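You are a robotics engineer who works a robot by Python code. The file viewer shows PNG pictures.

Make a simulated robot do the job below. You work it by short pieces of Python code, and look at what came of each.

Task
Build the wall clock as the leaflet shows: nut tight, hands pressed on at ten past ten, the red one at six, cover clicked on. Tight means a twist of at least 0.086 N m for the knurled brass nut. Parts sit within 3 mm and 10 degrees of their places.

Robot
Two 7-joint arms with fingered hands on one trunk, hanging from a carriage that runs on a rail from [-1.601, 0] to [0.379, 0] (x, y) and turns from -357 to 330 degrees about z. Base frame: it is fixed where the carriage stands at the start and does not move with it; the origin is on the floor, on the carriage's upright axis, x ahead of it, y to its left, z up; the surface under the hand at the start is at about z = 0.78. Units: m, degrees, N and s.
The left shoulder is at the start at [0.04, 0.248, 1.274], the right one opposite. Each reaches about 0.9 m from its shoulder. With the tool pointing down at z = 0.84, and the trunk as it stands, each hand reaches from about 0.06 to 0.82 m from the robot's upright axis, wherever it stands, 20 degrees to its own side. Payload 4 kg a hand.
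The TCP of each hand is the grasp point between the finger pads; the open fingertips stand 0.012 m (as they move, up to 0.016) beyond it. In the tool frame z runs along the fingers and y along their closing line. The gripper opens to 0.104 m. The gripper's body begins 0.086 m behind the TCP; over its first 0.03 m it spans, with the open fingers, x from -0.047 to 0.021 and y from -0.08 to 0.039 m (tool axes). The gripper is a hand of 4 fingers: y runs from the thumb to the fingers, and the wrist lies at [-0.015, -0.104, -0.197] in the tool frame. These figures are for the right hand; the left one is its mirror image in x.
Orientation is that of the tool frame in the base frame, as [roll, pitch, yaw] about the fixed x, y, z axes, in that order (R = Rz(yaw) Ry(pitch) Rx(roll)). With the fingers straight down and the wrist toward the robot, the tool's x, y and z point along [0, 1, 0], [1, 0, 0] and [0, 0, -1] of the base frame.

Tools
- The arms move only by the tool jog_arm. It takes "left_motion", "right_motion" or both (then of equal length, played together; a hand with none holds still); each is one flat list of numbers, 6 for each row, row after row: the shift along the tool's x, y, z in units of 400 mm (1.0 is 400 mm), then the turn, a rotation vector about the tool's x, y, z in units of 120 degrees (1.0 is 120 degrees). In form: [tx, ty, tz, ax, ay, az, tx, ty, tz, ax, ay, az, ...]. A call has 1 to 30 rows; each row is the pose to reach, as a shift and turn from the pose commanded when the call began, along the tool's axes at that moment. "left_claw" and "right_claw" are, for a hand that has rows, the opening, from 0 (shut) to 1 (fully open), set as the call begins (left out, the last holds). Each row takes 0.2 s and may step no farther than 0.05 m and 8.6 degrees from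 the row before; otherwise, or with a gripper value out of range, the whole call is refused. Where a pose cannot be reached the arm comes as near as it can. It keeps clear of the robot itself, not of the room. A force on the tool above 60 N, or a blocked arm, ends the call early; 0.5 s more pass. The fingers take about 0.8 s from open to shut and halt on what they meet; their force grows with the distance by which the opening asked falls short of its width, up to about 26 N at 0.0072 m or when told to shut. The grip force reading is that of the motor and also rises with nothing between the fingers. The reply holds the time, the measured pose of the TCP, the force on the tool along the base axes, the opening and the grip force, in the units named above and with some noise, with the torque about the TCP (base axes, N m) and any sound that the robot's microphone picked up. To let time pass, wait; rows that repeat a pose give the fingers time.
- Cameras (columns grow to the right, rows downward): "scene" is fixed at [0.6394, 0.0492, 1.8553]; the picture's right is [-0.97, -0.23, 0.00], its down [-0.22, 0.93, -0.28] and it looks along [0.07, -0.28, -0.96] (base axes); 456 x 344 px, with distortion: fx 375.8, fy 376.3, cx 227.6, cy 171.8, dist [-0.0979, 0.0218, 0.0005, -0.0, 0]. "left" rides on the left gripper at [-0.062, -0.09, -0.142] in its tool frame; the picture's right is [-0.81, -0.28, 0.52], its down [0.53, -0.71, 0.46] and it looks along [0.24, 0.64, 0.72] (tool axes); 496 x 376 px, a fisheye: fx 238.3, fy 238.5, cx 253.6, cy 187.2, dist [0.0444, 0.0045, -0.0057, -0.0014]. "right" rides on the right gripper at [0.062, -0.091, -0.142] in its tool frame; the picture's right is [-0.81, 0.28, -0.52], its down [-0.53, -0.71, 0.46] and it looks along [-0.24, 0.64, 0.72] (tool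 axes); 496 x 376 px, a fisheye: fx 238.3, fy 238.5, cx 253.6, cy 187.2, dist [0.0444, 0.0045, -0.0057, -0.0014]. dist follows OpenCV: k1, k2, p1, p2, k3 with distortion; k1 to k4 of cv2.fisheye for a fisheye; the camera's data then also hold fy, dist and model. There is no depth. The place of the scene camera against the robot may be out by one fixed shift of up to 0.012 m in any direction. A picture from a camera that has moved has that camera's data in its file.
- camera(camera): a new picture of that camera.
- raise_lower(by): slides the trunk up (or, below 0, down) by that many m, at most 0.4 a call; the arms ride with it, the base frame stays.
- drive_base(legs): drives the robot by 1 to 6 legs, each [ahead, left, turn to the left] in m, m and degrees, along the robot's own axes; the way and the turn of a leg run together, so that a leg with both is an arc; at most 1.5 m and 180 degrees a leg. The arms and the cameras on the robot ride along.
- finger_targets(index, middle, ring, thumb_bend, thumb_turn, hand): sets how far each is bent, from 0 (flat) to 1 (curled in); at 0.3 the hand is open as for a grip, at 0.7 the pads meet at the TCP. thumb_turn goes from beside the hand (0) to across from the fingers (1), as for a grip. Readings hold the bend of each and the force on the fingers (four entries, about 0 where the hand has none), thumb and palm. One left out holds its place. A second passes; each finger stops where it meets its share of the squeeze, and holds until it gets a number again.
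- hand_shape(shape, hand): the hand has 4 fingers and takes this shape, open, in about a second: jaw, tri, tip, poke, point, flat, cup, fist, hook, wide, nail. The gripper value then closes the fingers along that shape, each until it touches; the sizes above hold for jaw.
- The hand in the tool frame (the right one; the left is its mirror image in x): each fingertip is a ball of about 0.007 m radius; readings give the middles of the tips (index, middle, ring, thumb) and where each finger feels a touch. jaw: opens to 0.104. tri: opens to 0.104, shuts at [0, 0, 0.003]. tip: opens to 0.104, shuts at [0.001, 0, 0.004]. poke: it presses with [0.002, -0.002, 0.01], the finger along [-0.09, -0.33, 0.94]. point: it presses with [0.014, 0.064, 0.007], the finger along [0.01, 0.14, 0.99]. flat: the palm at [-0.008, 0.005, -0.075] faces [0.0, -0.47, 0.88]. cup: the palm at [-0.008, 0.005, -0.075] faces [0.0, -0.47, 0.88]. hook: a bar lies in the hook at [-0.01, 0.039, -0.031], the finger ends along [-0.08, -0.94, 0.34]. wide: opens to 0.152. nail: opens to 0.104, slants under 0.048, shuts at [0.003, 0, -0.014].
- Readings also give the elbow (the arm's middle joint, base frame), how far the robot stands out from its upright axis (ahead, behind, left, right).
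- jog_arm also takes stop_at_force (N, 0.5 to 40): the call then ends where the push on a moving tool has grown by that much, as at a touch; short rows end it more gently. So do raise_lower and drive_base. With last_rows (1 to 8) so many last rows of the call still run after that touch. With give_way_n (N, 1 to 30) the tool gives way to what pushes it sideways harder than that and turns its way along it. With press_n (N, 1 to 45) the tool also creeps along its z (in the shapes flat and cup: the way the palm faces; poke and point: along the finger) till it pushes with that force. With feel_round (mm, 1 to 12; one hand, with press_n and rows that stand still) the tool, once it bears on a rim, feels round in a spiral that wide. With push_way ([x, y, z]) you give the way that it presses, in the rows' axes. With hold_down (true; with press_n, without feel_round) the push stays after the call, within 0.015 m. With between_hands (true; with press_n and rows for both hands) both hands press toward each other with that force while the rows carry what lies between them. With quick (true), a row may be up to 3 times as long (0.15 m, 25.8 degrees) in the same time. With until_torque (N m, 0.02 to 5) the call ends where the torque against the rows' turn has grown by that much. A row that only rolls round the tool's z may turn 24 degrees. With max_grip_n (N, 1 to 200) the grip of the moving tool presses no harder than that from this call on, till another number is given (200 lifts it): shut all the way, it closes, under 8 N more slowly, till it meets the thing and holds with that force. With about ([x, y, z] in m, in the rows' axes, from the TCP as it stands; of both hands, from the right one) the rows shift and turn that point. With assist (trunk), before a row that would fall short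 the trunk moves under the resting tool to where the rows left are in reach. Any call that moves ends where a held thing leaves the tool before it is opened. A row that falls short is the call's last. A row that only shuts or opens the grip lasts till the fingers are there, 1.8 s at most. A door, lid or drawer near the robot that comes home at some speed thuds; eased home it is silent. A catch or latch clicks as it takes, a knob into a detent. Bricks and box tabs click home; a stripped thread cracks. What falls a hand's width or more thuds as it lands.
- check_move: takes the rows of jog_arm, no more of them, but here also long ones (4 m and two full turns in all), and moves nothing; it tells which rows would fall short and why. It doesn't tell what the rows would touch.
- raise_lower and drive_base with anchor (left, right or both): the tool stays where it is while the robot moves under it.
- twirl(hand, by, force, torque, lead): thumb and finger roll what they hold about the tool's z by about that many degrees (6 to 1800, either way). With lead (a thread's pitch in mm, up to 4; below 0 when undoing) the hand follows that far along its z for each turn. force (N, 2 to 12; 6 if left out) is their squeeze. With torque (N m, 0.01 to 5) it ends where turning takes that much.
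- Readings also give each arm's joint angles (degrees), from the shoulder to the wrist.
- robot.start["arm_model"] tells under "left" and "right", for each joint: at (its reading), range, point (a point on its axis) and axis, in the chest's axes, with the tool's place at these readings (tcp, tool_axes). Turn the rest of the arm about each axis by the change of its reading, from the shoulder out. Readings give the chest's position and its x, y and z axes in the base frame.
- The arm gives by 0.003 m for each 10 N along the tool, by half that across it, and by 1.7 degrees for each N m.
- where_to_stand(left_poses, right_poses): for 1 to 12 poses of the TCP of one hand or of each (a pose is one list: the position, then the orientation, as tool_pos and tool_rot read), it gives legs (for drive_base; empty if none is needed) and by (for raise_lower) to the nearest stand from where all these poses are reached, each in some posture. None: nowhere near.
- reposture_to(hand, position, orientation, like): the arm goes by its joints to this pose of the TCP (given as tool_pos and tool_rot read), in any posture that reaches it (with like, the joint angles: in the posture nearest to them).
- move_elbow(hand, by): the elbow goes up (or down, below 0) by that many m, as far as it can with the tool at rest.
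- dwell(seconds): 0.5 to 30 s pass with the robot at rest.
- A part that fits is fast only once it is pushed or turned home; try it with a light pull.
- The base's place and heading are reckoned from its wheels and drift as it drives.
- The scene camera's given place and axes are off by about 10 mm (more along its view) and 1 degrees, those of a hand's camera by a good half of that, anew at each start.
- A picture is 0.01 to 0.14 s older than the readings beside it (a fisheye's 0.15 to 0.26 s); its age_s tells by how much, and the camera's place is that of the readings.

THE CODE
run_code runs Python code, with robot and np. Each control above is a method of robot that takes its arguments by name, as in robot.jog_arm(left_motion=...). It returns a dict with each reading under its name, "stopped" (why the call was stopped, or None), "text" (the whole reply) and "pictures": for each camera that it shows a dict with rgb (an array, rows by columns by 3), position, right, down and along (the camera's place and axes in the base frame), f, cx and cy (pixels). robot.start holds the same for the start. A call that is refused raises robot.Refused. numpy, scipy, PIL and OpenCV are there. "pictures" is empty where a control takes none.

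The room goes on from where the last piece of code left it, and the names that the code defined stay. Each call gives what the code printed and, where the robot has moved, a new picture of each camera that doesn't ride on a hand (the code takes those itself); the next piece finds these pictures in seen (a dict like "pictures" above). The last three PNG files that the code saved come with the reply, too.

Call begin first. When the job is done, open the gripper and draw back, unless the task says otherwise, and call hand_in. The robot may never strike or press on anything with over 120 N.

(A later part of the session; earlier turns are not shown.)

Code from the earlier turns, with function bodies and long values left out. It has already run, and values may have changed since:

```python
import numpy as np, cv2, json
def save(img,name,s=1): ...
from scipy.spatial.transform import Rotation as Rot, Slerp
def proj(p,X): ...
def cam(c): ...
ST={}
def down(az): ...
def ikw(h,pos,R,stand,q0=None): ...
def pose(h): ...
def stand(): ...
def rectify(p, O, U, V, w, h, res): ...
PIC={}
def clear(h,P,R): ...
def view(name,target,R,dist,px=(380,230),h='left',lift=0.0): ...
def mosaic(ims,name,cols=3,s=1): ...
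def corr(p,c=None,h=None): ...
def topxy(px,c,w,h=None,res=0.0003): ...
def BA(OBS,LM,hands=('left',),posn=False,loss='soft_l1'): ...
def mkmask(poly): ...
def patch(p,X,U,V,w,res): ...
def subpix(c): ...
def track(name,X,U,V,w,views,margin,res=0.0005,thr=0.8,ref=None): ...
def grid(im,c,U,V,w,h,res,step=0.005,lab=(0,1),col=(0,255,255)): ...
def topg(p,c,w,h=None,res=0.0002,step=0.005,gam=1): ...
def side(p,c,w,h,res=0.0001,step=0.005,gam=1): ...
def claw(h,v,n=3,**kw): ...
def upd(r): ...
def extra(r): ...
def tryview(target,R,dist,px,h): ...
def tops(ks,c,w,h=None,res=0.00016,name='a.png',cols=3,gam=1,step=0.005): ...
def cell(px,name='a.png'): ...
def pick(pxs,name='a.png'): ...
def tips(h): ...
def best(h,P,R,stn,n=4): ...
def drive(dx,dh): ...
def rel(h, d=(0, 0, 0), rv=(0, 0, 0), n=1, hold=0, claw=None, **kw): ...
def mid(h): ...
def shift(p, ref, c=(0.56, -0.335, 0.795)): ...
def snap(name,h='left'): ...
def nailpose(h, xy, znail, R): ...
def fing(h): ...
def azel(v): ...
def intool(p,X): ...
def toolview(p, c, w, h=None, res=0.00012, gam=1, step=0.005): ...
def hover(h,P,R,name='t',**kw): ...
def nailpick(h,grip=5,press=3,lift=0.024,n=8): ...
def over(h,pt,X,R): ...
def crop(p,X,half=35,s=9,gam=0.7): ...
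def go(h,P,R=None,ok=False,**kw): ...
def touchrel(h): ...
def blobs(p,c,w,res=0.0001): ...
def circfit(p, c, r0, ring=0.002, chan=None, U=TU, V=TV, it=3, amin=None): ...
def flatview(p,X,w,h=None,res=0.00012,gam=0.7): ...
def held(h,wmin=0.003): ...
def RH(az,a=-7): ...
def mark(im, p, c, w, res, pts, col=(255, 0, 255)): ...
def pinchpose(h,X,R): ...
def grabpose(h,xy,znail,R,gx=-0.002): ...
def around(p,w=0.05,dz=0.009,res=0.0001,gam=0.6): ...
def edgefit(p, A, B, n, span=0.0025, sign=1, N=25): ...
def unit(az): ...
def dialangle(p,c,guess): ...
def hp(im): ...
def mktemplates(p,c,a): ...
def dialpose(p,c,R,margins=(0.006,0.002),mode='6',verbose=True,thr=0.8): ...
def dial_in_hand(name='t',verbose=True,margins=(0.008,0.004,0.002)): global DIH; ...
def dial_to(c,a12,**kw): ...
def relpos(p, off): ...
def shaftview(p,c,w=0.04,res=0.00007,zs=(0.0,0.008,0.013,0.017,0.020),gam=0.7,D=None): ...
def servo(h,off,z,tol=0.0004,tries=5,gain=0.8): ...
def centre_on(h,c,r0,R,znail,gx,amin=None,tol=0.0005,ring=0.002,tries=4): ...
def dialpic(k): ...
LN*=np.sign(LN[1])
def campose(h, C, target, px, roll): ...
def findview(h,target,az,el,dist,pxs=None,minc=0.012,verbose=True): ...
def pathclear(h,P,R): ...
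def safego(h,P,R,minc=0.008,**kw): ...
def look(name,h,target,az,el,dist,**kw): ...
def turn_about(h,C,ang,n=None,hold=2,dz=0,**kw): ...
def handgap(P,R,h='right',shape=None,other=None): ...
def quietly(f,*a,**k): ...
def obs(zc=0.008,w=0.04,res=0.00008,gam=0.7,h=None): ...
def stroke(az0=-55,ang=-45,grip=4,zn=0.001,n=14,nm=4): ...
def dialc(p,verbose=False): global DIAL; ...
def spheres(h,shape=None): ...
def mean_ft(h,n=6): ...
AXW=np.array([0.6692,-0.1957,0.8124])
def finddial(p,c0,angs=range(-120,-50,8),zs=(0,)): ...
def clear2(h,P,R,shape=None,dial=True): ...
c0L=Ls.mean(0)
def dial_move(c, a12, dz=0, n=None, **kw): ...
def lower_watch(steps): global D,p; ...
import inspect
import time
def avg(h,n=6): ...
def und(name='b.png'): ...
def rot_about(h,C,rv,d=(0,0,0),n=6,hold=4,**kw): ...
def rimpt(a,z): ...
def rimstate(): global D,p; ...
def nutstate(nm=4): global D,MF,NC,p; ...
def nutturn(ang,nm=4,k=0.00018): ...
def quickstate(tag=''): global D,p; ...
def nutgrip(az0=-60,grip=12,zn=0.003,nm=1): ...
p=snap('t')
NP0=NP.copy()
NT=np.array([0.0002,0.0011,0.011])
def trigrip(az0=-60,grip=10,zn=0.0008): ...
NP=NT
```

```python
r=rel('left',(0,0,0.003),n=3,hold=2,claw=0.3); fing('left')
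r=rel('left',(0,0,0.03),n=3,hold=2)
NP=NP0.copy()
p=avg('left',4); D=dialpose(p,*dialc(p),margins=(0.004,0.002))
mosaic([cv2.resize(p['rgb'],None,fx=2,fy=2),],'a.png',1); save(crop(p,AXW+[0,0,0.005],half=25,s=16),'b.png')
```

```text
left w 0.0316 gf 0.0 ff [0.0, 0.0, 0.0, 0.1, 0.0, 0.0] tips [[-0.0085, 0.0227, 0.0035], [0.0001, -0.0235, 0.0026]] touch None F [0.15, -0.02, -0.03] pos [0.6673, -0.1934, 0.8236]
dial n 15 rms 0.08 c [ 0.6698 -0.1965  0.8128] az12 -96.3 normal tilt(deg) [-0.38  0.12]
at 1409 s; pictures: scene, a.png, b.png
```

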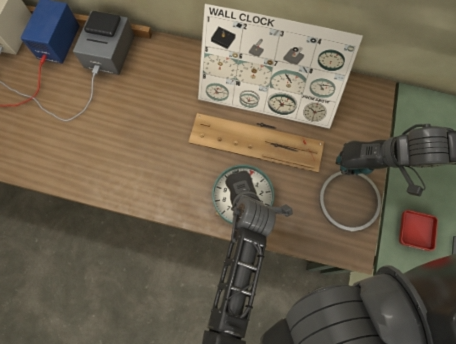

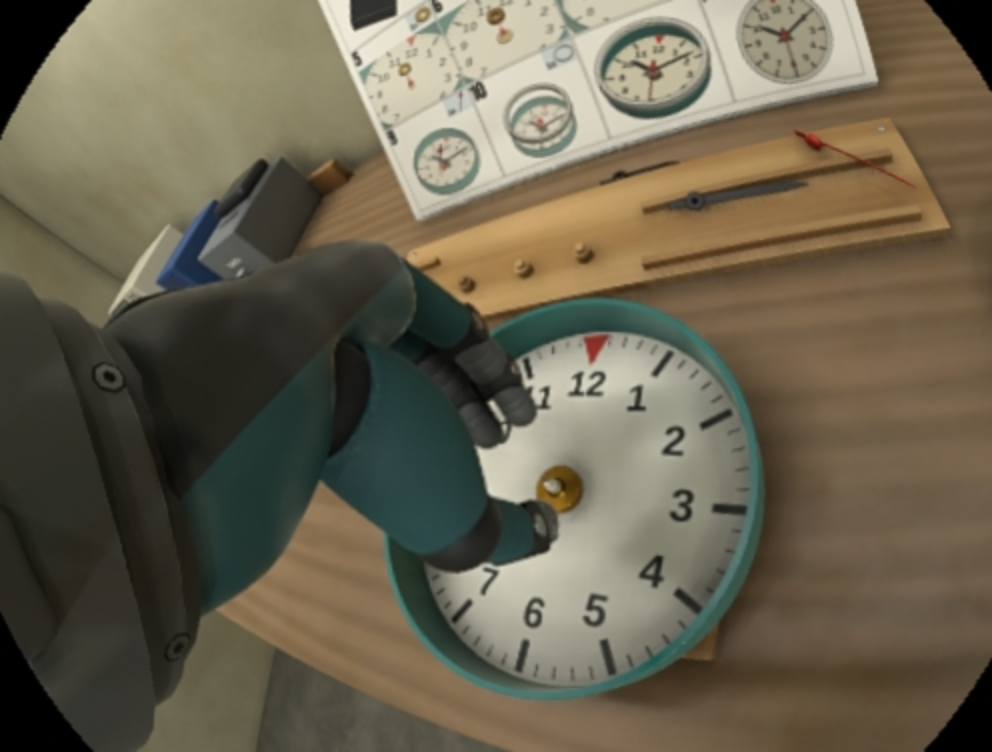

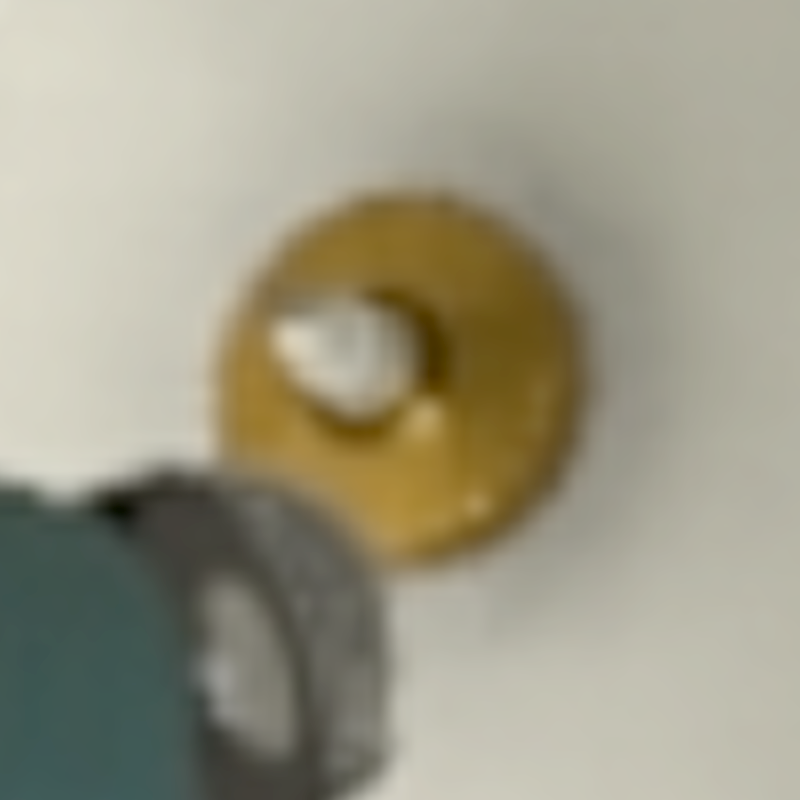

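```python
upd(robot.hand_shape(shape='nail',hand='left')); claw('left',0.27,6)
upd(robot.hand_shape(shape='fist',hand='right'))
T=AXW+[0,0,0.004]; res=[]; t0=time.time()
others=[(AXW+[0,0,0.003]-down(a)@NP,down(a)) for a in (-55,-70,-90)]
cand=[]
for az in (180,195,210,225):
  for el in (22,30):
    for dist in (0.115,0.13,0.15):
      C=T+dist*(np.cos(np.radians(el))*unit(az)+[0,0,np.sin(np.radians(el))])
      for px in [(60,190),(90,90),(150,50),(120,150),(100,280),(250,40)]:
        for roll in range(-180,180,30):
            P,R=campose('right',C,T,px,roll); c=clear2('right',P,R)
            if min(c)<0.015: continue
            g=min(handgap(P,R,other=o) for o in others)
            if g<0.02: continue
            cand.append((az,el,dist,px,roll,P,R,c,g))
print(len(cand),time.time()-t0)
for o in cand:
    if time.time()-t0>100: print('cut'); break
    q,e,m,elb=ikw('right',o[5],o[6],stand(),ST['right_joint angles'])
    if e<0.002 and m>12: res.append((o,m,q,elb,np.degrees(Rot.from_matrix(o[6]@pose('right')[1].T).magnitude())))
res.sort(key=lambda a:a[0][2]+a[4]/5000)
for o,m,q,el,ang in res[:20]: print(o[:5],o[5].round(3),o[7],o[8],round(m),np.round(q),el.round(2),round(ang))
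```

```text
88 1.4736402034759521
(195, 30, 0.13, (90, 90), -30) [ 0.68  -0.337  0.806] (0.021, 0.024, 0.115) 0.041 15 [ 25.  -8. -67.  51. -35. -16.  47.] [ 0.2  -0.25  1.09] 28
(180, 30, 0.13, (90, 90), -30) [ 0.643 -0.335  0.806] (0.021, 0.024, 0.115) 0.03 19 [ 22.  -4. -72.  60. -45. -35.  65.] [ 0.17 -0.24  1.08] 36
(195, 30, 0.13, (60, 190), -60) [ 0.724 -0.302  0.873] (0.074, 0.019, 0.175) 0.035 13 [ 21. -10. -58.  48.  -4.  18.   1.] [ 0.2  -0.23  1.09] 50
(180, 22, 0.13, (90, 90), -60) [ 0.672 -0.327  0.869] (0.063, 0.017, 0.164) 0.025 20 [ 21.  -3. -76.  61. -84. -34.  78.] [ 0.17 -0.24  1.08] 54
(210, 30, 0.13, (90, 90), -60) [ 0.744 -0.305  0.868] (0.076, 0.025, 0.169) 0.027 12 [ 32. -11. -72.  45.  -7.   8.  -4.] [ 0.23 -0.26  1.12] 54
(195, 22, 0.13, (60, 190), -60) [ 0.716 -0.305  0.876] (0.063, 0.018, 0.158) 0.035 12 [ 22. -11. -58.  42.   1.  30.  -1.] [ 0.2  -0.23  1.09] 57
(195, 22, 0.13, (60, 190), -90) [ 0.722 -0.255  0.923] (0.063, 0.018, 0.18) 0.02 15 [ 22.  -8. -64.  50. -12.  35. -13.] [ 0.19 -0.23  1.09] 75
(195, 30, 0.15, (150, 50), -30) [ 0.661 -0.336  0.805] (0.027, 0.021, 0.123) 0.036 18 [ 31.  -5. -77.  57.  -9. -28.  20.] [ 0.2  -0.28  1.11] 25
(210, 30, 0.15, (90, 90), -30) [ 0.701 -0.338  0.816] (0.031, 0.036, 0.123) 0.052 15 [ 37.  -8. -80.  44.  19.  -4.   6.] [ 0.22 -0.29  1.13] 27
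(195, 22, 0.15, (150, 50), -30) [ 0.663 -0.336  0.799] (0.017, 0.019, 0.12) 0.037 19 [ 26.  -4. -71.  55. -21. -17.  28.] [ 0.18 -0.26  1.09] 28
(195, 30, 0.15, (90, 90), -30) [ 0.664 -0.341  0.816] (0.031, 0.036, 0.117) 0.05 20 [ 24.  -3. -67.  59. -28. -19.  41.] [ 0.17 -0.25  1.09] 28
(180, 30, 0.15, (150, 50), -30) [ 0.625 -0.329  0.805] (0.027, 0.021, 0.124) 0.027 20 [ 26.  -3. -77.  65. -24. -43.  38.] [ 0.17 -0.26  1.09] 28
(210, 30, 0.15, (150, 50), -30) [ 0.698 -0.334  0.805] (0.027, 0.021, 0.123) 0.034 12 [ 39. -11. -83.  43.  31. -14. -17.] [ 0.24 -0.29  1.14] 30
(180, 22, 0.15, (150, 50), -30) [ 0.627 -0.329  0.799] (0.017, 0.019, 0.122) 0.039 22 [ 22.  -1. -73.  64. -38. -35.  49.] [ 0.16 -0.25  1.08] 32
(210, 22, 0.15, (150, 50), -30) [ 0.7   -0.333  0.799] (0.017, 0.019, 0.118) 0.034 13 [ 42. -10. -92.  39.  28.  -1.  -2.] [ 0.24 -0.29  1.14] 32
(210, 22, 0.15, (90, 90), -30) [ 0.702 -0.338  0.81 ] (0.021, 0.036, 0.117) 0.052 14 [ 36.  -9. -81.  38.  16.   9.  12.] [ 0.22 -0.28  1.12] 32
(195, 22, 0.15, (90, 90), -30) [ 0.664 -0.341  0.81 ] (0.021, 0.036, 0.112) 0.057 15 [ 14.  -8. -49.  55. -37.  -4.  33.] [ 0.17 -0.2   1.07] 34
(180, 30, 0.15, (90, 90), -30) [ 0.626 -0.335  0.816] (0.031, 0.036, 0.121) 0.029 23 [ 19.  -0. -71.  67. -43. -37.  61.] [ 0.15 -0.24  1.07] 36
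(210, 30, 0.15, (60, 190), -30) [ 0.713 -0.323  0.826] (0.033, 0.024, 0.122) 0.052 12 [ 38. -11. -85.  32.  23.  19.  28.] [ 0.23 -0.28  1.13] 38
(180, 22, 0.15, (90, 90), -30) [ 0.627 -0.335  0.81 ] (0.021, 0.036, 0.118) 0.047 22 [ 14.  -1. -65.  64. -64. -29.  78.] [ 0.14 -0.22  1.07] 41
at 1414 s; pictures: scene
```

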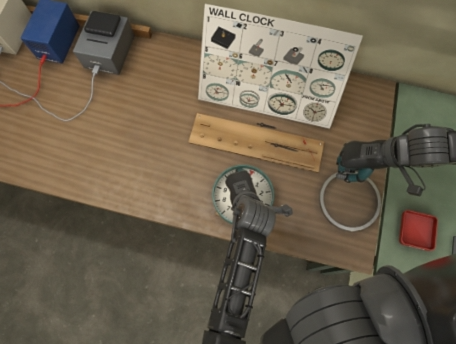

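```python
C=T+0.135*(np.cos(np.radians(25))*unit(182)+[0,0,np.sin(np.radians(25))])
KV=campose('right',C,T,(90,90),-52); P,R=KV
print(P,clear2('right',P,R),[handgap(P,R,other=o) for o in others],handgap(P,R))
P1=P+[-0.08,-0.02,0.04]; print(pathclear('right',P1,R),[handgap(P1+(P-P1)*t,R) for t in (0,.3,.6,1)])
go('right',P1,R,quiet=True); go('right',P,R,quiet=True,step=0.01,stop_at_force=4); upd(robot.dwell(seconds=0.6)); print(ST['right_mean force'],ST['right_joint angles'])
q=avg('right',6); PIC['kv']=q
mosaic([cv2.resize(q['rgb'],None,fx=2,fy=2),],'a.png',1)
save(side(q,AXW+[0,0,0.008],0.05,0.035,res=0.00005,gam=0.7),'b.png')
```

```text
[ 0.6675 -0.3333  0.8542] (0.061, 0.024, 0.154) [0.031, 0.053, 0.049] 0.045
[0.101 0.095 0.157] [0.102, 0.087, 0.066, 0.045]
[0.04, -0.2, -0.38] [17.6, -3.6, -67.6, 63.0, -75.3, -27.4, 68.1]
at 1421 s; pictures: scene, a.png, b.png
```

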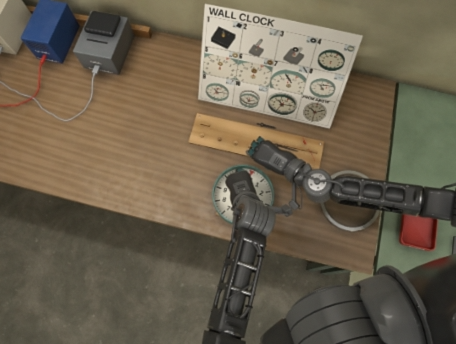

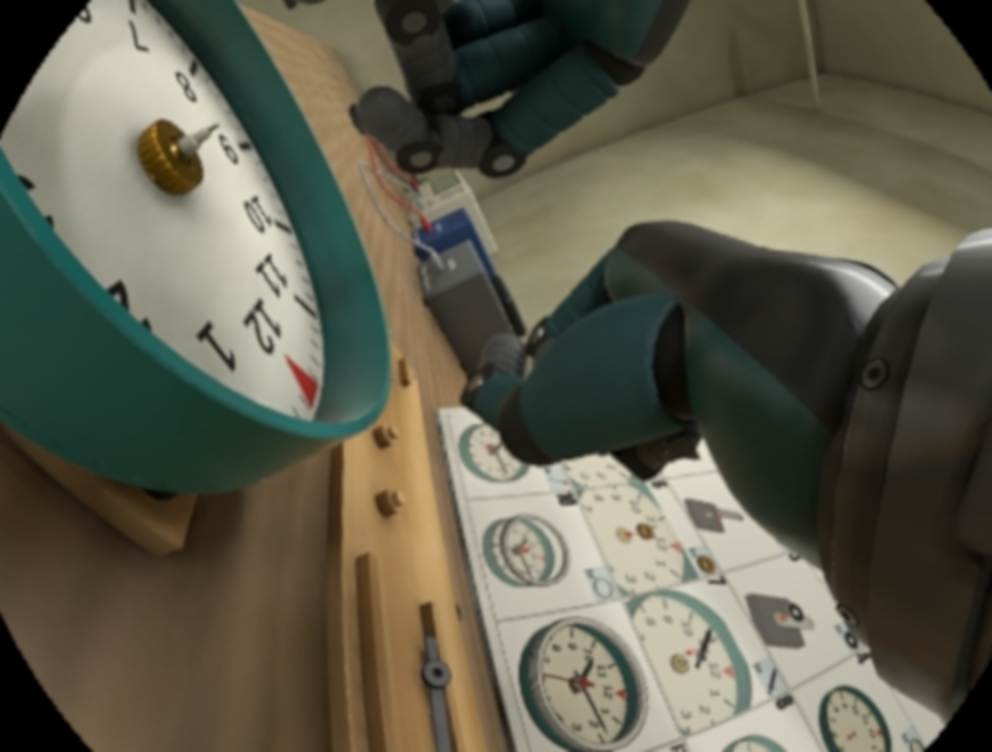

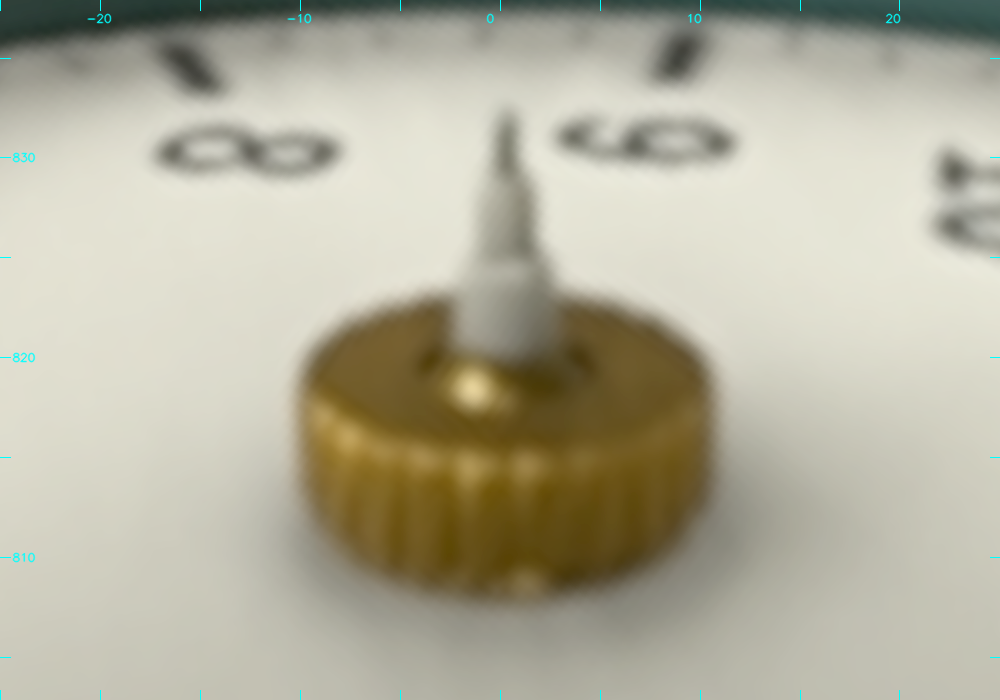

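```python
KQ=dict(PIC['kv'])
dK=AXW-KQ['position']; dK[2]=0; dK/=np.linalg.norm(dK); UK=np.cross(dK,[0,0,1]); AZK=azel(-dK)[0]
def samp(q,X):
    uv=proj(q,X.reshape(-1,3)).astype(np.float32).reshape(*X.shape[:-1],2)
    return cv2.remap(q['rgb'].astype(np.float32),uv[...,0],uv[...,1],cv2.INTER_CUBIC)
def knurl(rgb=None,full=False):
    q=dict(KQ); q['rgb']=cam('right')['rgb'] if rgb is None else rgb
    u=np.arange(-0.006,0.00601,0.0001); z=np.arange(0.8207,0.8221,0.0002)
    I=samp(q,AXW*[1,1,0]+u[None,:,None]*UK+z[:,None,None]*np.array([0,0,1.])).mean(0)
    b=I[:,2]/I.sum(1); b=np.clip(b-np.percentile(b,20)-0.25*(b.max()-np.percentile(b,20)),0,None); u0=(b*u).sum()/b.sum()
    a=np.arange(-40,40.1,0.5); z=np.arange(0.0022,0.0056,0.0003)
    X=AXW+u0*UK+0.0101*np.stack([np.cos(np.radians(AZK+a)),np.sin(np.radians(AZK+a)),0*a],-1)[None]+z[:,None,None]*np.array([0,0,1.])
    S=samp(q,X); g=np.log(S[...,:2].mean((0,2))+3); g=g-np.polyval(np.polyfit(a,g,3),a); w=np.hanning(len(a))
    c=(g*w*np.exp(1j*np.radians(a)*24)).sum()/w.sum()
    if full: print([(N,round(abs((g*w*np.exp(1j*np.radians(a)*N)).sum()/w.sum()),3)) for N in range(18,34,2)])
    return np.degrees(np.angle(c))/24,abs(c),u0*1000
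print(knurl(KQ['rgb'],True))
for i in range(4): print(np.round(knurl(),3))
```

```text
[(18, np.float64(0.01)), (20, np.float64(0.015)), (22, np.float64(0.018)), (24, np.float64(0.02)), (26, np.float64(0.022)), (28, np.float64(0.022)), (30, np.float64(0.018)), (32, np.float64(0.011))]
(np.float64(7.19656361515435), np.float64(0.020090246943062176), np.float64(0.11246839422570967))
[7.176 0.021 0.115]
[7.407 0.02  0.103]
[7.183 0.021 0.133]
[7.037 0.02  0.106]
at 1421 s; pictures: none, as the robot has not moved
```

```python
src=inspect.getsource(knurl).replace('*24)','*28)').replace('/24,','/28,'); exec(src)
KN={'raw':knurl()[0],'ang':0.0}
def nutang(pred=0):
    a,amp,u0=knurl(); per=360/28; d=(a-KN['raw']-pred+per/2)%per-per/2+pred; KN['raw']=a; KN['ang']+=d; return KN['ang'],amp,u0
def ks(tag='',pred=0):
    global p,D
    a,amp,u0=nutang(pred); p=snap('t'); e,D=relpos(p,p['tool'][1]@NP); F=np.array(ST['left_contact_force'])
    print(tag,'t',ST['t'],'hand %.1f'%azel(p['tool'][1][:,1])[0],'nut %.1f (%.3f,%.2f)'%(a,amp,u0),'dial %.1f'%azel(D[1][:,0])[0],'Tz',ST['left_ft_torque'][2],'F',F,'e',(e*1000).round(1),'tipx',[round(ST['left_fingertips'][i][0]*1000,1) for i in (0,3)])
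go('left',AXW+[0,0,0.02]-down(-78)@NP,down(-78),quiet=True,claw=0.27)
nutgrip(-78,12,0.0025); ks('grip')
for i in range(2):
    r=rot_about('left',NC,(0,0,3.5),n=1,hold=0); ks('ccw')
for i in range(8):
    upd(robot.dwell(seconds=0.7)); ks()
q=dict(KQ); q['rgb']=cam('right')['rgb']; save(side(q,AXW+[0,0,0.008],0.05,0.035,res=0.00005,gam=0.7),'b.png')
claw('left',0.27,3); ks('open')
```

```text
e [0.2 0.3 2.4]
az -78.1 e [0.3 0.3 3.4] w 0.0149 F [-0.6  0.1  2.2] Tz -0.020 Tax -0.020 ff 11.1 11.9 az12 -96.0 touch [[2.2, -4.1, 5.2], [0.9, 4.1, 6.4]] tips [[-3.1, 13.6, -12.8], [-3.0, -15.8, -15.9]]
grip t 1426.8 hand -78.1 nut -0.3 (0.022,-0.57) dial -96.0 Tz -0.02 F [-0.7  0.   3.3] e [0.3 0.4 3.5] tipx [-3.1, -3.0]
ccw t 1427.4 hand -74.5 nut 0.4 (0.019,-0.51) dial -94.0 Tz -0.06 F [-0.2 -0.6  1.8] e [0.1 0.3 3.4] tipx [-3.3, -2.1]
ccw t 1428.0 hand -71.3 nut 1.5 (0.016,-0.52) dial -92.5 Tz -0.09 F [-1.4  0.7  3.9] e [0.  0.2 3.5] tipx [-3.3, -2.1]
 t 1428.7 hand -71.3 nut 2.6 (0.020,-0.36) dial -93.4 Tz -0.09 F [-1.7  0.2  2.8] e [-0.1  0.1  3.5] tipx [-3.3, -2.1]
 t 1429.4 hand -71.3 nut 3.3 (0.019,-0.35) dial -92.7 Tz -0.05 F [-0.6  0.4  2.9] e [-0.1  0.1  3.5] tipx [-3.3, -2.1]
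 t 1430.1 hand -71.3 nut 3.4 (0.021,-0.34) dial -92.3 Tz -0.07 F [-0.8  0.9  3.5] e [-0.   0.3  3.6] tipx [-3.3, -2.1]
 t 1430.8 hand -71.3 nut 4.0 (0.023,-0.32) dial -91.9 Tz -0.03 F [-0.9  0.5  3.8] e [0.1 0.2 3.5] tipx [-3.3, -2.1]
 t 1431.5 hand -71.3 nut 4.2 (0.019,-0.35) dial -91.5 Tz -0.05 F [-0.3 -0.1  2.3] e [0.1 0.2 3.5] tipx [-3.3, -2.1]
 t 1432.2 hand -71.3 nut 4.2 (0.022,-0.32) dial -91.3 Tz -0.04 F [-1.4  0.4  2.6] e [0.1 0.3 3.6] tipx [-3.3, -2.1]
 t 1432.9 hand -71.3 nut 4.4 (0.024,-0.34) dial -91.0 Tz -0.04 F [-0.2  0.2  3.2] e [0.1 0.3 3.6] tipx [-3.3, -2.1]
 t 1433.6 hand -71.3 nut 4.3 (0.022,-0.32) dial -90.8 Tz -0.02 F [-0.6 -0.1  2. ] e [0.1 0.3 3.6] tipx [-3.3, -2.1]
open t 1434.9 hand -71.1 nut 5.2 (0.025,-0.34) dial -90.4 Tz -0.01 F [ 0.7 -0.3 -0.1] e [0.3 0.7 2.3] tipx [-2.4, -2.0]
at 1435 s; pictures: scene, b.png
```

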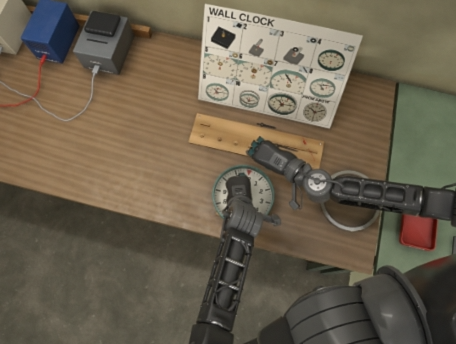

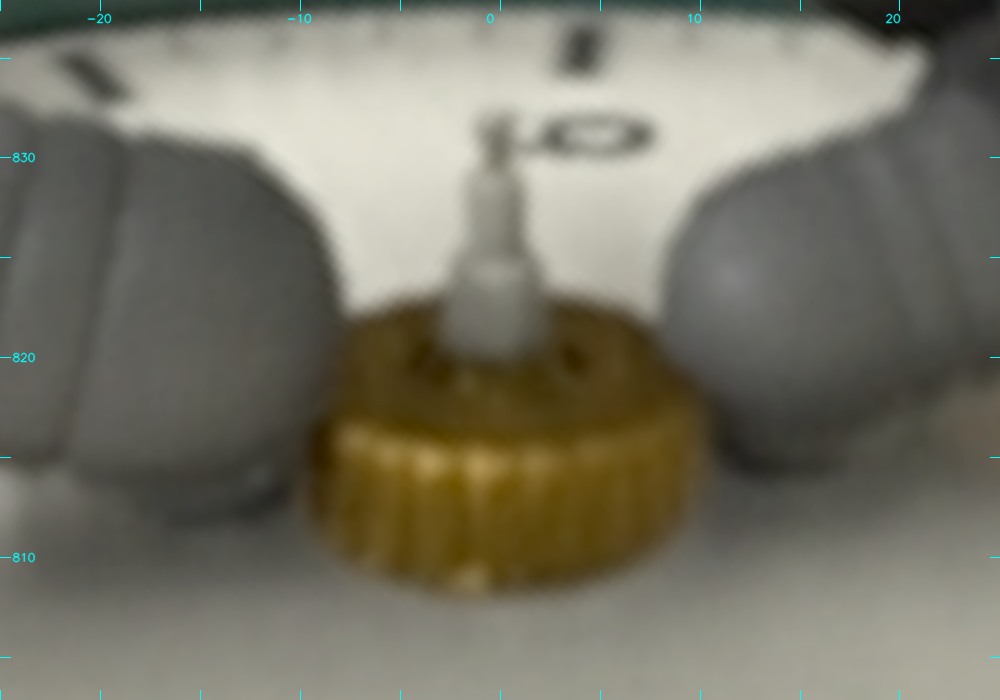

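```python
nutgrip(-76,12,0.0025); ks('grip')
for i in range(2):
    r=rot_about('left',NC,(0,0,3.5),n=1,hold=0); ks('ccw',1)
for i in range(10):
    upd(robot.dwell(seconds=0.7)); ks('',0.5)
    if azel(D[1][:,0])[0]>-85.8: break
claw('left',0.27,3); ks('open')
nutgrip(-70,17,0.0023); ks('grip')
for i in range(4):
    r=rot_about('left',NC,(0,0,-5.5),d=(0.0003,0.0001,0.0001),n=1,hold=0); ks('cw',-2)
    if ST['left_ft_torque'][2]>0.16 or r['stopped'] or ST['left_fingertips'][0][0]<-0.008: break
upd(robot.dwell(seconds=0.5)); ks('',-1)
claw('left',0.27,3); ks('open')
```

```text
e [-0.3 -0.3  2.9]
az -75.9 e [ 0.2 -0.   4.5] w 0.0143 F [-0.5  0.8  3.2] Tz -0.020 Tax -0.017 ff 11.3 13.1 az12 -90.7 touch [[3.2, -5.4, 4.4], [2.3, 5.4, 6.2]] tips [[-3.0, 14.4, -13.3], [-3.7, -16.9, -14.7]]
grip t 1440.4 hand -75.9 nut 5.1 (0.022,-0.13) dial -90.6 Tz -0.02 F [-0.4  0.4  3.4] e [ 0.2 -0.1  4.5] tipx [-3.0, -3.7]
ccw t 1441.1 hand -72.7 nut 5.3 (0.021,0.08) dial -89.5 Tz -0.01 F [-0.4 -0.5  2.3] e [ 0.  -0.2  4.5] tipx [-3.0, -1.8]
ccw t 1441.7 hand -69.2 nut 7.1 (0.024,-0.14) dial -88.8 Tz -0.15 F [-0.7  0.3  3. ] e [-0.4 -0.3  4.6] tipx [-3.0, -1.4]
 t 1442.4 hand -69.0 nut 7.4 (0.022,-0.31) dial -88.1 Tz -0.1 F [0.2 0.8 3.7] e [-0.2 -0.2  4.5] tipx [-3.0, -2.1]
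 t 1443.1 hand -68.9 nut 8.2 (0.023,-0.28) dial -87.4 Tz -0.07 F [0.1 0.3 3.3] e [-0.2 -0.2  4.5] tipx [-3.0, -2.1]
 t 1443.8 hand -68.9 nut 8.7 (0.022,-0.31) dial -86.9 Tz -0.08 F [-0.5  0.2  2.1] e [-0.1 -0.2  4.6] tipx [-3.0, -2.1]
 t 1444.5 hand -68.9 nut 8.9 (0.020,-0.27) dial -86.5 Tz -0.03 F [-0.3 -0.5  3.5] e [-0.  -0.2  4.5] tipx [-3.0, -2.1]
 t 1445.2 hand -68.9 nut 9.1 (0.021,-0.29) dial -86.2 Tz -0.06 F [-0.6  0.   2.6] e [-0.  -0.1  4.6] tipx [-3.0, -2.1]
 t 1445.9 hand -68.9 nut 9.1 (0.020,-0.27) dial -85.8 Tz -0.06 F [-0.4  0.4  3. ] e [ 0.1 -0.3  4.4] tipx [-3.0, -2.1]
 t 1446.6 hand -68.9 nut 9.7 (0.020,-0.26) dial -85.6 Tz 0.0 F [-0.1  0.4  1.9] e [ 0.1 -0.2  4.4] tipx [-3.0, -2.1]
open t 1448.0 hand -68.8 nut 9.6 (0.023,-0.27) dial -85.5 Tz -0.01 F [-0.5  0.3  0.9] e [-0.9 -0.4  3.5] tipx [-2.1, -1.8]
e [ 0.3 -0.   2.5]
az -70.0 e [2.7 0.6 4.1] w 0.013 F [2.2 2.4 3.4] Tz 0.050 Tax 0.061 ff 16.1 17.8 az12 -87.6 touch [[2.2, -5.5, 4.7], [-0.8, 5.0, 5.3]] tips [[-5.8, 14.2, -12.9], [-3.3, -16.4, -14.3]]
grip t 1453.9 hand -70.0 nut 8.4 (0.024,0.02) dial -87.6 Tz 0.05 F [1.9 1.6 2.8] e [2.7 0.6 4.1] tipx [-5.8, -3.3]
cw t 1454.7 hand -75.4 nut 8.8 (0.029,-0.14) dial -89.0 Tz 0.05 F [2.  1.7 4.6] e [3.  0.4 3.8] tipx [-5.8, -3.3]
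cw t 1455.4 hand -80.9 nut 1.3 (0.027,-0.18) dial -90.0 Tz 0.12 F [1.9 1.2 4. ] e [3.  0.3 4.1] tipx [-5.8, -3.3]
cw t 1455.9 hand -86.5 nut -0.2 (0.026,-0.06) dial -92.4 Tz 0.1 F [1.4 1.7 4.9] e [ 3.  -0.   3.9] tipx [-5.8, -3.3]
cw t 1456.5 hand -92.0 nut -4.2 (0.029,-0.11) dial -93.3 Tz 0.12 F [2.6 2.9 2.9] e [ 3.1 -0.2  3.9] tipx [-5.8, -4.4]
 t 1457.0 hand -92.0 nut -5.3 (0.028,-0.13) dial -92.2 Tz 0.08 F [2.4 2.2 3.7] e [ 3.1 -0.3  4. ] tipx [-5.8, -3.8]
open t 1458.8 hand -92.1 nut -8.6 (0.019,0.02) dial -92.8 Tz 0.02 F [ 0.1  0.4 -0.2] e [ 2.  -0.6  4.1] tipx [-2.9, -2.3]
at 1459 s; pictures: scene
```

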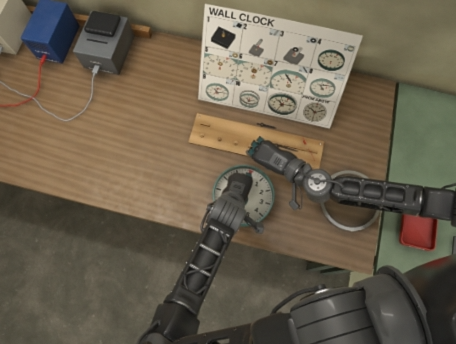

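```python
def cycle(grip=18,back=-85.8,steps=5,st=-5):
    nutgrip(-72,11,0.0023); ks('grip')
    if azel(D[1][:,0])[0]<back:
        r=rot_about('left',NC,(0,0,6),n=2,hold=0); ks('ccw',1)
        for i in range(14):
            if i in(3,7) and azel(D[1][:,0])[0]<back-1.5: rot_about('left',NC,(0,0,2.5),n=1,hold=0)
            else: upd(robot.dwell(seconds=0.7))
            quietly(ks,'',0.5)
            if azel(D[1][:,0])[0]>back: break
        ks('back')
        r=rot_about('left',NC,(0,0,-3),n=1,hold=0)
    claw('left',0.0,2,max_grip_n=grip); ks('hard'); print(ST['left_finger forces'])
    for i in range(steps):
        F=np.array(ST['left_contact_force'])
        r=rot_about('left',NC,(0,0,st),d=np.clip(F*0.00012,-0.0004,0.0004),n=1,hold=0); ks('cw',-3)
        if ST['left_ft_torque'][2]>0.18 or r['stopped'] or ST['left_fingertips'][0][0]<-0.008: break
    claw('left',0.27,3); ks('open',-1)
cycle()
```

```text
e [ 0.1 -0.3  2. ]
az -71.9 e [-0.1  0.1  2.9] w 0.0151 F [-1.1  0.9  2.4] Tz -0.030 Tax -0.027 ff 10.8 12.3 az12 -92.6 touch [[0.1, -5.1, 5.0], [1.8, 6.1, 5.4]] tips [[-2.8, 14.6, -14.3], [-2.8, -17.4, -14.4]]
grip t 1464.7 hand -71.9 nut -9.1 (0.024,0.05) dial -92.6 Tz -0.03 F [-0.6  0.1  2.9] e [-0.1  0.2  2.9] tipx [-2.8, -2.8]
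ccw t 1465.6 hand -66.2 nut -7.0 (0.021,0.20) dial -91.4 Tz -0.08 F [-0.4  1.3  2.8] e [-0.5 -0.1  2.8] tipx [-2.8, -0.8]
back t 1475.0 hand -60.9 nut -2.2 (0.012,0.06) dial -85.8 Tz -0.02 F [-0.2  1.5  2.9] e [0.7 0.4 2.7] tipx [-3.3, -2.6]
hard t 1476.2 hand -63.7 nut -1.8 (0.019,0.02) dial -86.0 Tz 0.0 F [0.  0.4 2.6] e [1.1 0.8 2.8] tipx [-3.0, -3.2]
[16.6, 0.0, 0.0, 0.0, 17.4, 0.0]
cw t 1476.8 hand -68.8 nut -1.6 (0.021,0.31) dial -87.3 Tz 0.05 F [1.4 3.5 3.6] e [1.2 0.6 3.1] tipx [-3.0, -3.3]
cw t 1477.4 hand -73.7 nut -6.6 (0.028,-0.14) dial -89.0 Tz 0.09 F [2.8 1.5 0.8] e [1.9 0.4 3. ] tipx [-5.1, -4.0]
cw t 1478.0 hand -78.9 nut -8.5 (0.027,0.25) dial -91.2 Tz 0.09 F [2.3 1.3 0.5] e [2.  0.3 3.5] tipx [-5.1, -5.4]
cw t 1478.5 hand -83.7 nut -11.0 (0.027,0.30) dial -90.8 Tz 0.1 F [1.8 2.8 0.6] e [2.1 0.2 3.5] tipx [-5.1, -5.4]
cw t 1479.2 hand -89.0 nut -12.5 (0.026,0.03) dial -91.6 Tz 0.1 F [2.1 2.1 0.8] e [ 2.4 -0.1  3.7] tipx [-5.1, -5.7]
open t 1480.5 hand -89.1 nut -14.5 (0.020,-0.04) dial -91.0 Tz -0.02 F [-0.1 -0.3 -0.3] e [ 1.3 -0.4  3.5] tipx [-1.4, -1.6]
at 1481 s; pictures: scene
```

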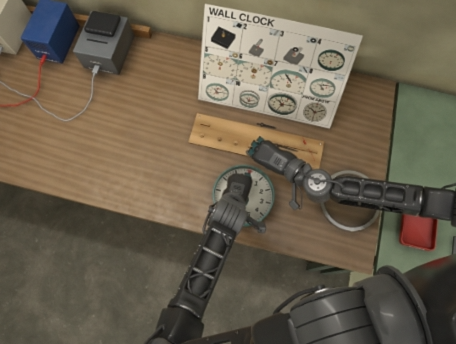

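```python
cycle(grip=21,steps=6,st=-5.5)
```

```text
e [0.1 0.2 2. ]
az -71.9 e [0.6 0.2 3.3] w 0.014 F [0.2 0.6 2.8] Tz 0.030 Tax 0.032 ff 10.5 10.8 az12 -90.5 touch [[1.3, -4.7, 4.2], [2.7, 5.0, 5.7]] tips [[-2.2, 13.7, -12.5], [-3.3, -15.7, -15.0]]
grip t 1486.3 hand -71.9 nut -14.6 (0.024,-0.43) dial -90.5 Tz 0.03 F [1.2 0.9 2.7] e [0.5 0.2 3.4] tipx [-2.2, -3.3]
ccw t 1487.4 hand -66.0 nut -13.0 (0.024,-0.14) dial -89.5 Tz -0.02 F [0.  0.8 2.3] e [ 0.1 -0.2  3.3] tipx [-2.2, -2.2]
back t 1492.7 hand -63.6 nut -9.3 (0.018,-0.06) dial -85.3 Tz -0.06 F [0.  1.3 2.5] e [ 0.5 -0.1  3.2] tipx [-2.2, -4.0]
hard t 1494.2 hand -66.2 nut -11.9 (0.032,-0.25) dial -87.0 Tz 0.05 F [2.7 1.8 2.8] e [3.8 1.2 3.3] tipx [-8.0, -4.1]
[18.3, 0.1, 0.0, 0.0, 19.9, 0.0]
cw t 1494.9 hand -71.9 nut -20.9 (0.023,0.21) dial -86.1 Tz 0.0 F [0.8 2.1 3.2] e [1.  0.5 3.3] tipx [-2.8, -4.1]
cw t 1495.6 hand -77.4 nut -21.3 (0.024,0.37) dial -87.3 Tz 0.05 F [0.5 2.  4.2] e [1.7 0.6 3.4] tipx [-2.8, -6.0]
cw t 1496.2 hand -82.7 nut -24.7 (0.023,0.35) dial -90.1 Tz 0.14 F [1.1 1.  3.3] e [2.1 0.5 3.5] tipx [-2.8, -6.0]
cw t 1496.8 hand -88.2 nut -33.5 (0.025,-0.38) dial -89.8 Tz 0.11 F [ 0.8 -1.1  0.3] e [1.8 0.4 3.4] tipx [-2.8, -4.6]
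cw t 1497.3 hand -93.7 nut -36.2 (0.025,0.17) dial -92.6 Tz 0.14 F [ 2.2  1.4 -0.5] e [1.8 0.3 3.5] tipx [-2.8, -4.6]
cw t 1497.9 hand -99.3 nut -41.5 (0.025,-0.10) dial -92.0 Tz 0.16 F [-0.8  1.6  0.7] e [1.8 0.3 3.8] tipx [-2.8, -4.6]
open t 1499.3 hand -99.4 nut -43.4 (0.023,-0.35) dial -91.6 Tz 0.01 F [-0.3 -0.2  0.1] e [ 2.1 -0.7  3.5] tipx [-1.7, -3.1]
at 1499 s; pictures: scene
```

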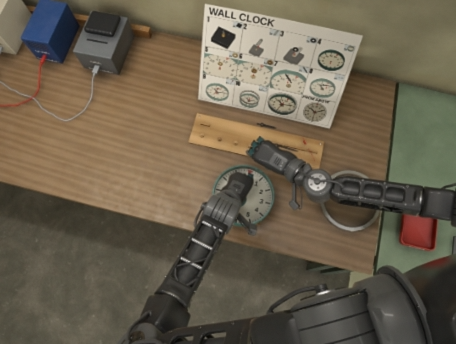

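```python
rel('left',(0,0,0.05),n=3); 
P,R=KV; go('right',P+[-0.08,-0.02,0.04],R,quiet=True); go('right',(0.43,-0.28,0.97),down(0),quiet=True)
go('left',(0.67,-0.22,0.92),down(-75),quiet=True)
HH=np.array([0.645,-0.432,0.783])
ims=[]
for k,(az,el,d) in {'H1':(90,70,0.21),'H2':(150,62,0.2),'H3':(40,65,0.22)}.items():
    q=look(k,'left',HH,az,el,d)
    if q is not None: PIC[k]=avg('left',3); ims.append(k)
tops(ims,(0.645,-0.43,0.783),0.11,0.09,res=0.00014,cols=2,gam=0.6)
```

```text
(400, 200) 15 [ 0.7495 -0.4138  0.8443] (0.07, 0.093, 0.043) 51 [ 22.  28. -38.  80.  13. -53.  27.]
(350, 200) 45 [ 0.6977 -0.4074  0.842 ] (0.065, 0.082, 0.043) 41 [ 21.  18. -42.  81.  -9. -70.  37.]
(400, 200) -45 [ 0.7661 -0.4029  0.8125] (0.032, 0.092, 0.029) 48 [ 28.  25. -31.  61.  41. -54.  12.]
at 1511 s; pictures: scene, a.png
```

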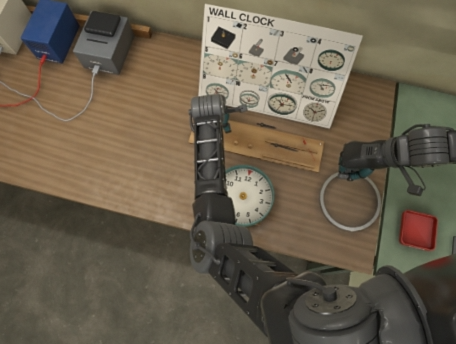

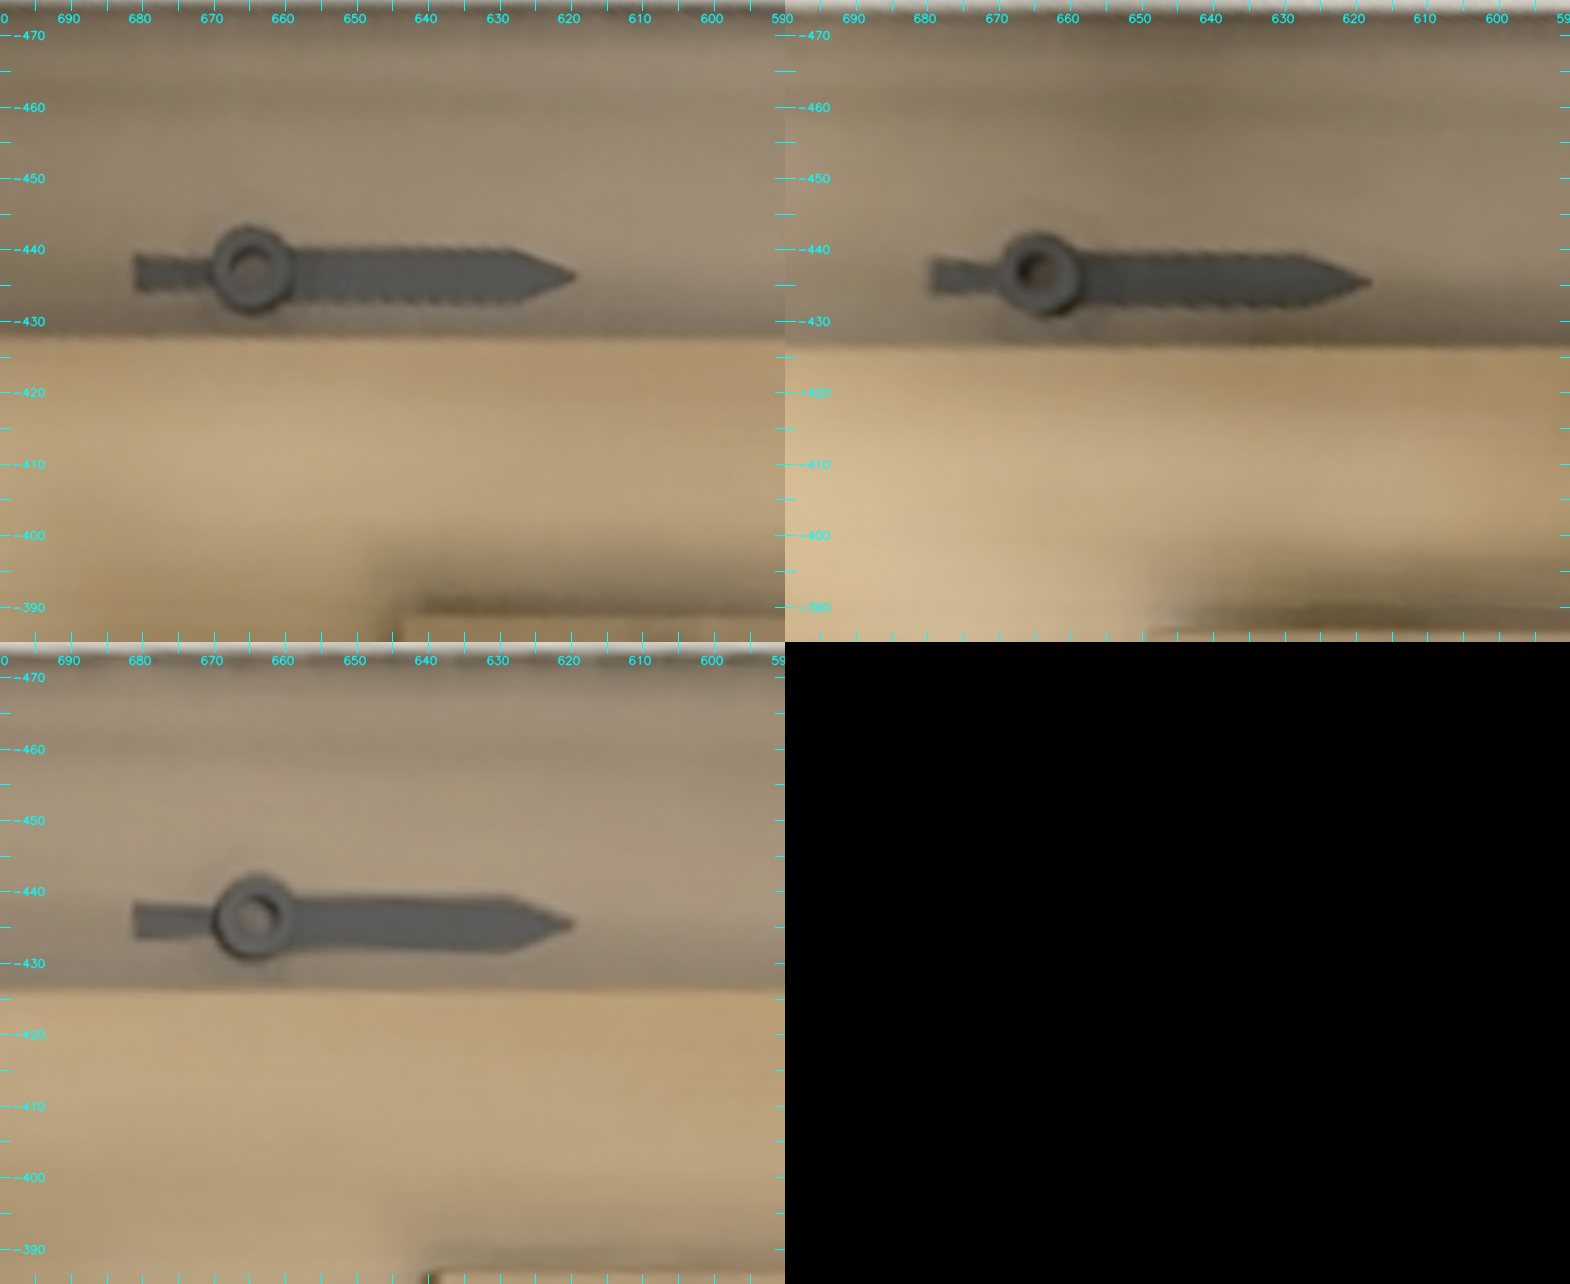

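```python
print(c0L,LN)
LV=np.cross(LN,[1,0,0]); LV=LV*np.sign(-LV[2]); print(LV)
ims=[]
for k in ('LF1','LF2','LF3','H1'):
    ims.append(rectify(PIC[k],c0L,(-1,0,0),LV,0.46,0.30,0.0006)); print(k,PIC[k]['position'])
mosaic(ims,'a.png',2)
```

```text
[ 0.6553 -0.5242  0.8751] [-0.0037  0.8624  0.5062]
[ 0.      0.5062 -0.8624]
LF1 [ 0.6406 -0.3107  1.067 ]
LF2 [ 0.783  -0.3199  1.0839]
LF3 [ 0.5413 -0.3113  1.0573]
H1 [ 0.6486 -0.3593  0.9799]
at 1511 s; pictures: a.png
```

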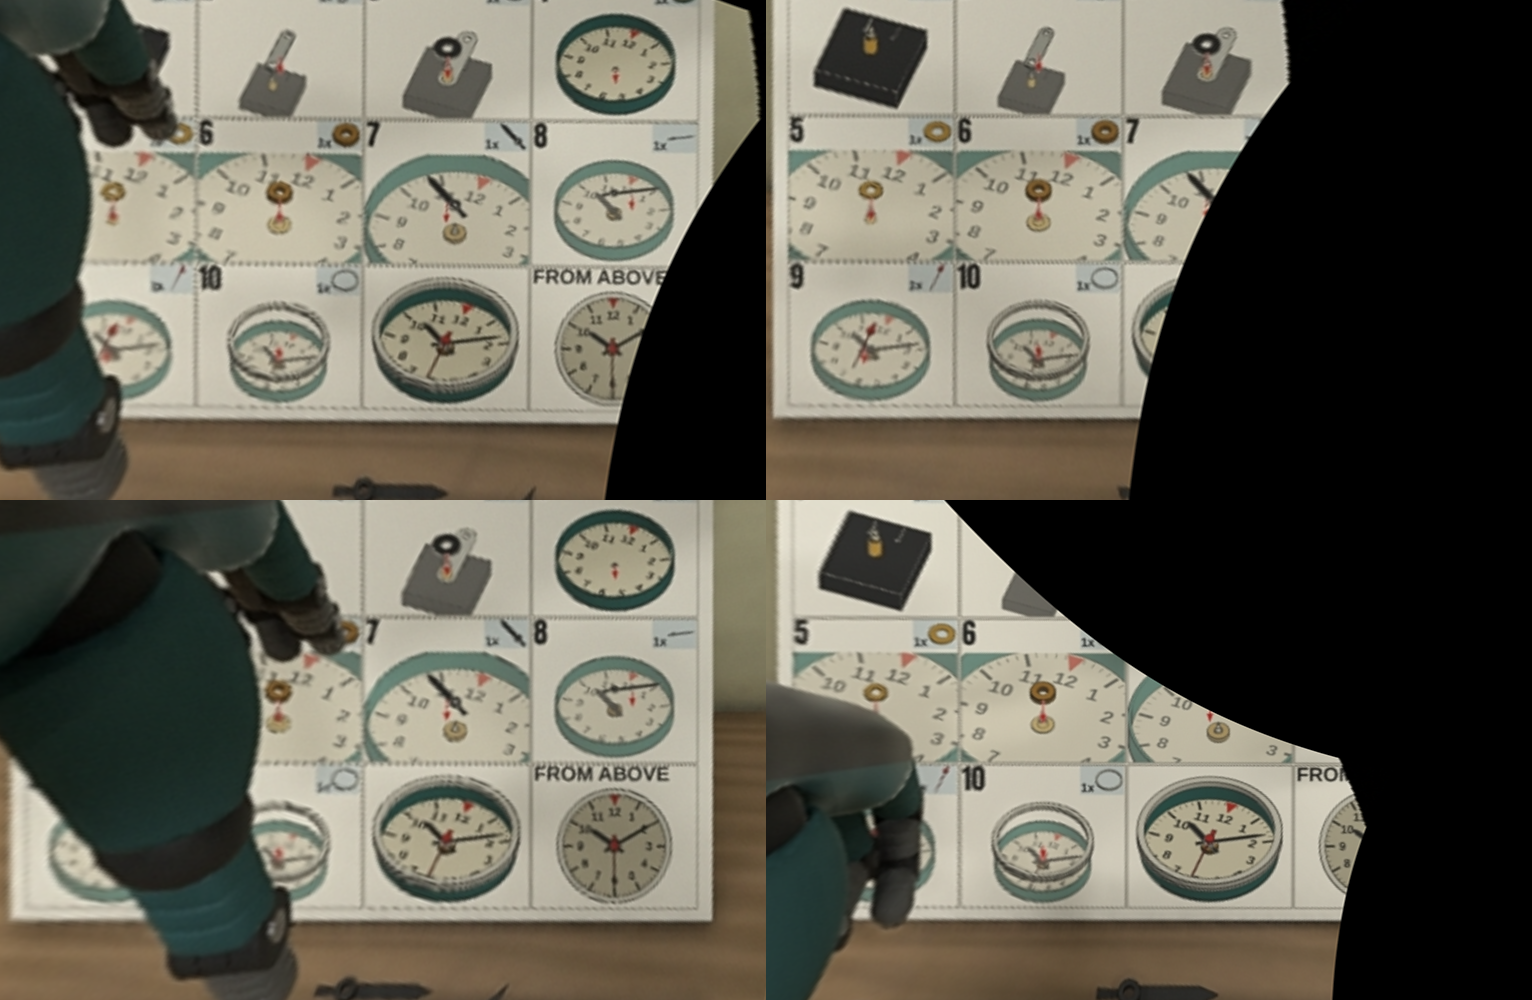

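```python
ims=[]
go('left',pose('left')[0]+[0,0.03,0.05],quiet=True)
for k,X in {'P7':np.array([0.616,-0.538,0.898]),'PF':np.array([0.618,-0.495,0.826]),'P9':np.array([0.8225,-0.494,0.823])}.items():
    v=None
    for d in (0.12,0.14,0.16,0.18):
        for az,el in ((90,35),(110,35),(90,50),(70,40)):
            v=quietly(findview,'left',X,az,el,d,pxs=[(420,100),(430,190),(380,60),(400,200),(330,60)],minc=0.02)
            if v is not None: break
        if v is not None: break
    print(k,d,az,el,v[0] if v else None)
    if v is None: continue
    safego('left',*v); upd(robot.dwell(seconds=0.5)); PIC[k]=avg('left',5)
    ims.append(rectify(PIC[k],X,(-1,0,0),LV,0.11,0.10,0.00014))
mosaic(ims,'a.png',2)
```

```text
P7 0.12 110 35 [ 0.7165 -0.4568  0.8477]
PF 0.12 110 35 [ 0.7401 -0.4331  0.8105]
P9 0.12 110 35 [ 0.9446 -0.4321  0.8075]
at 1519 s; pictures: scene, a.png
```

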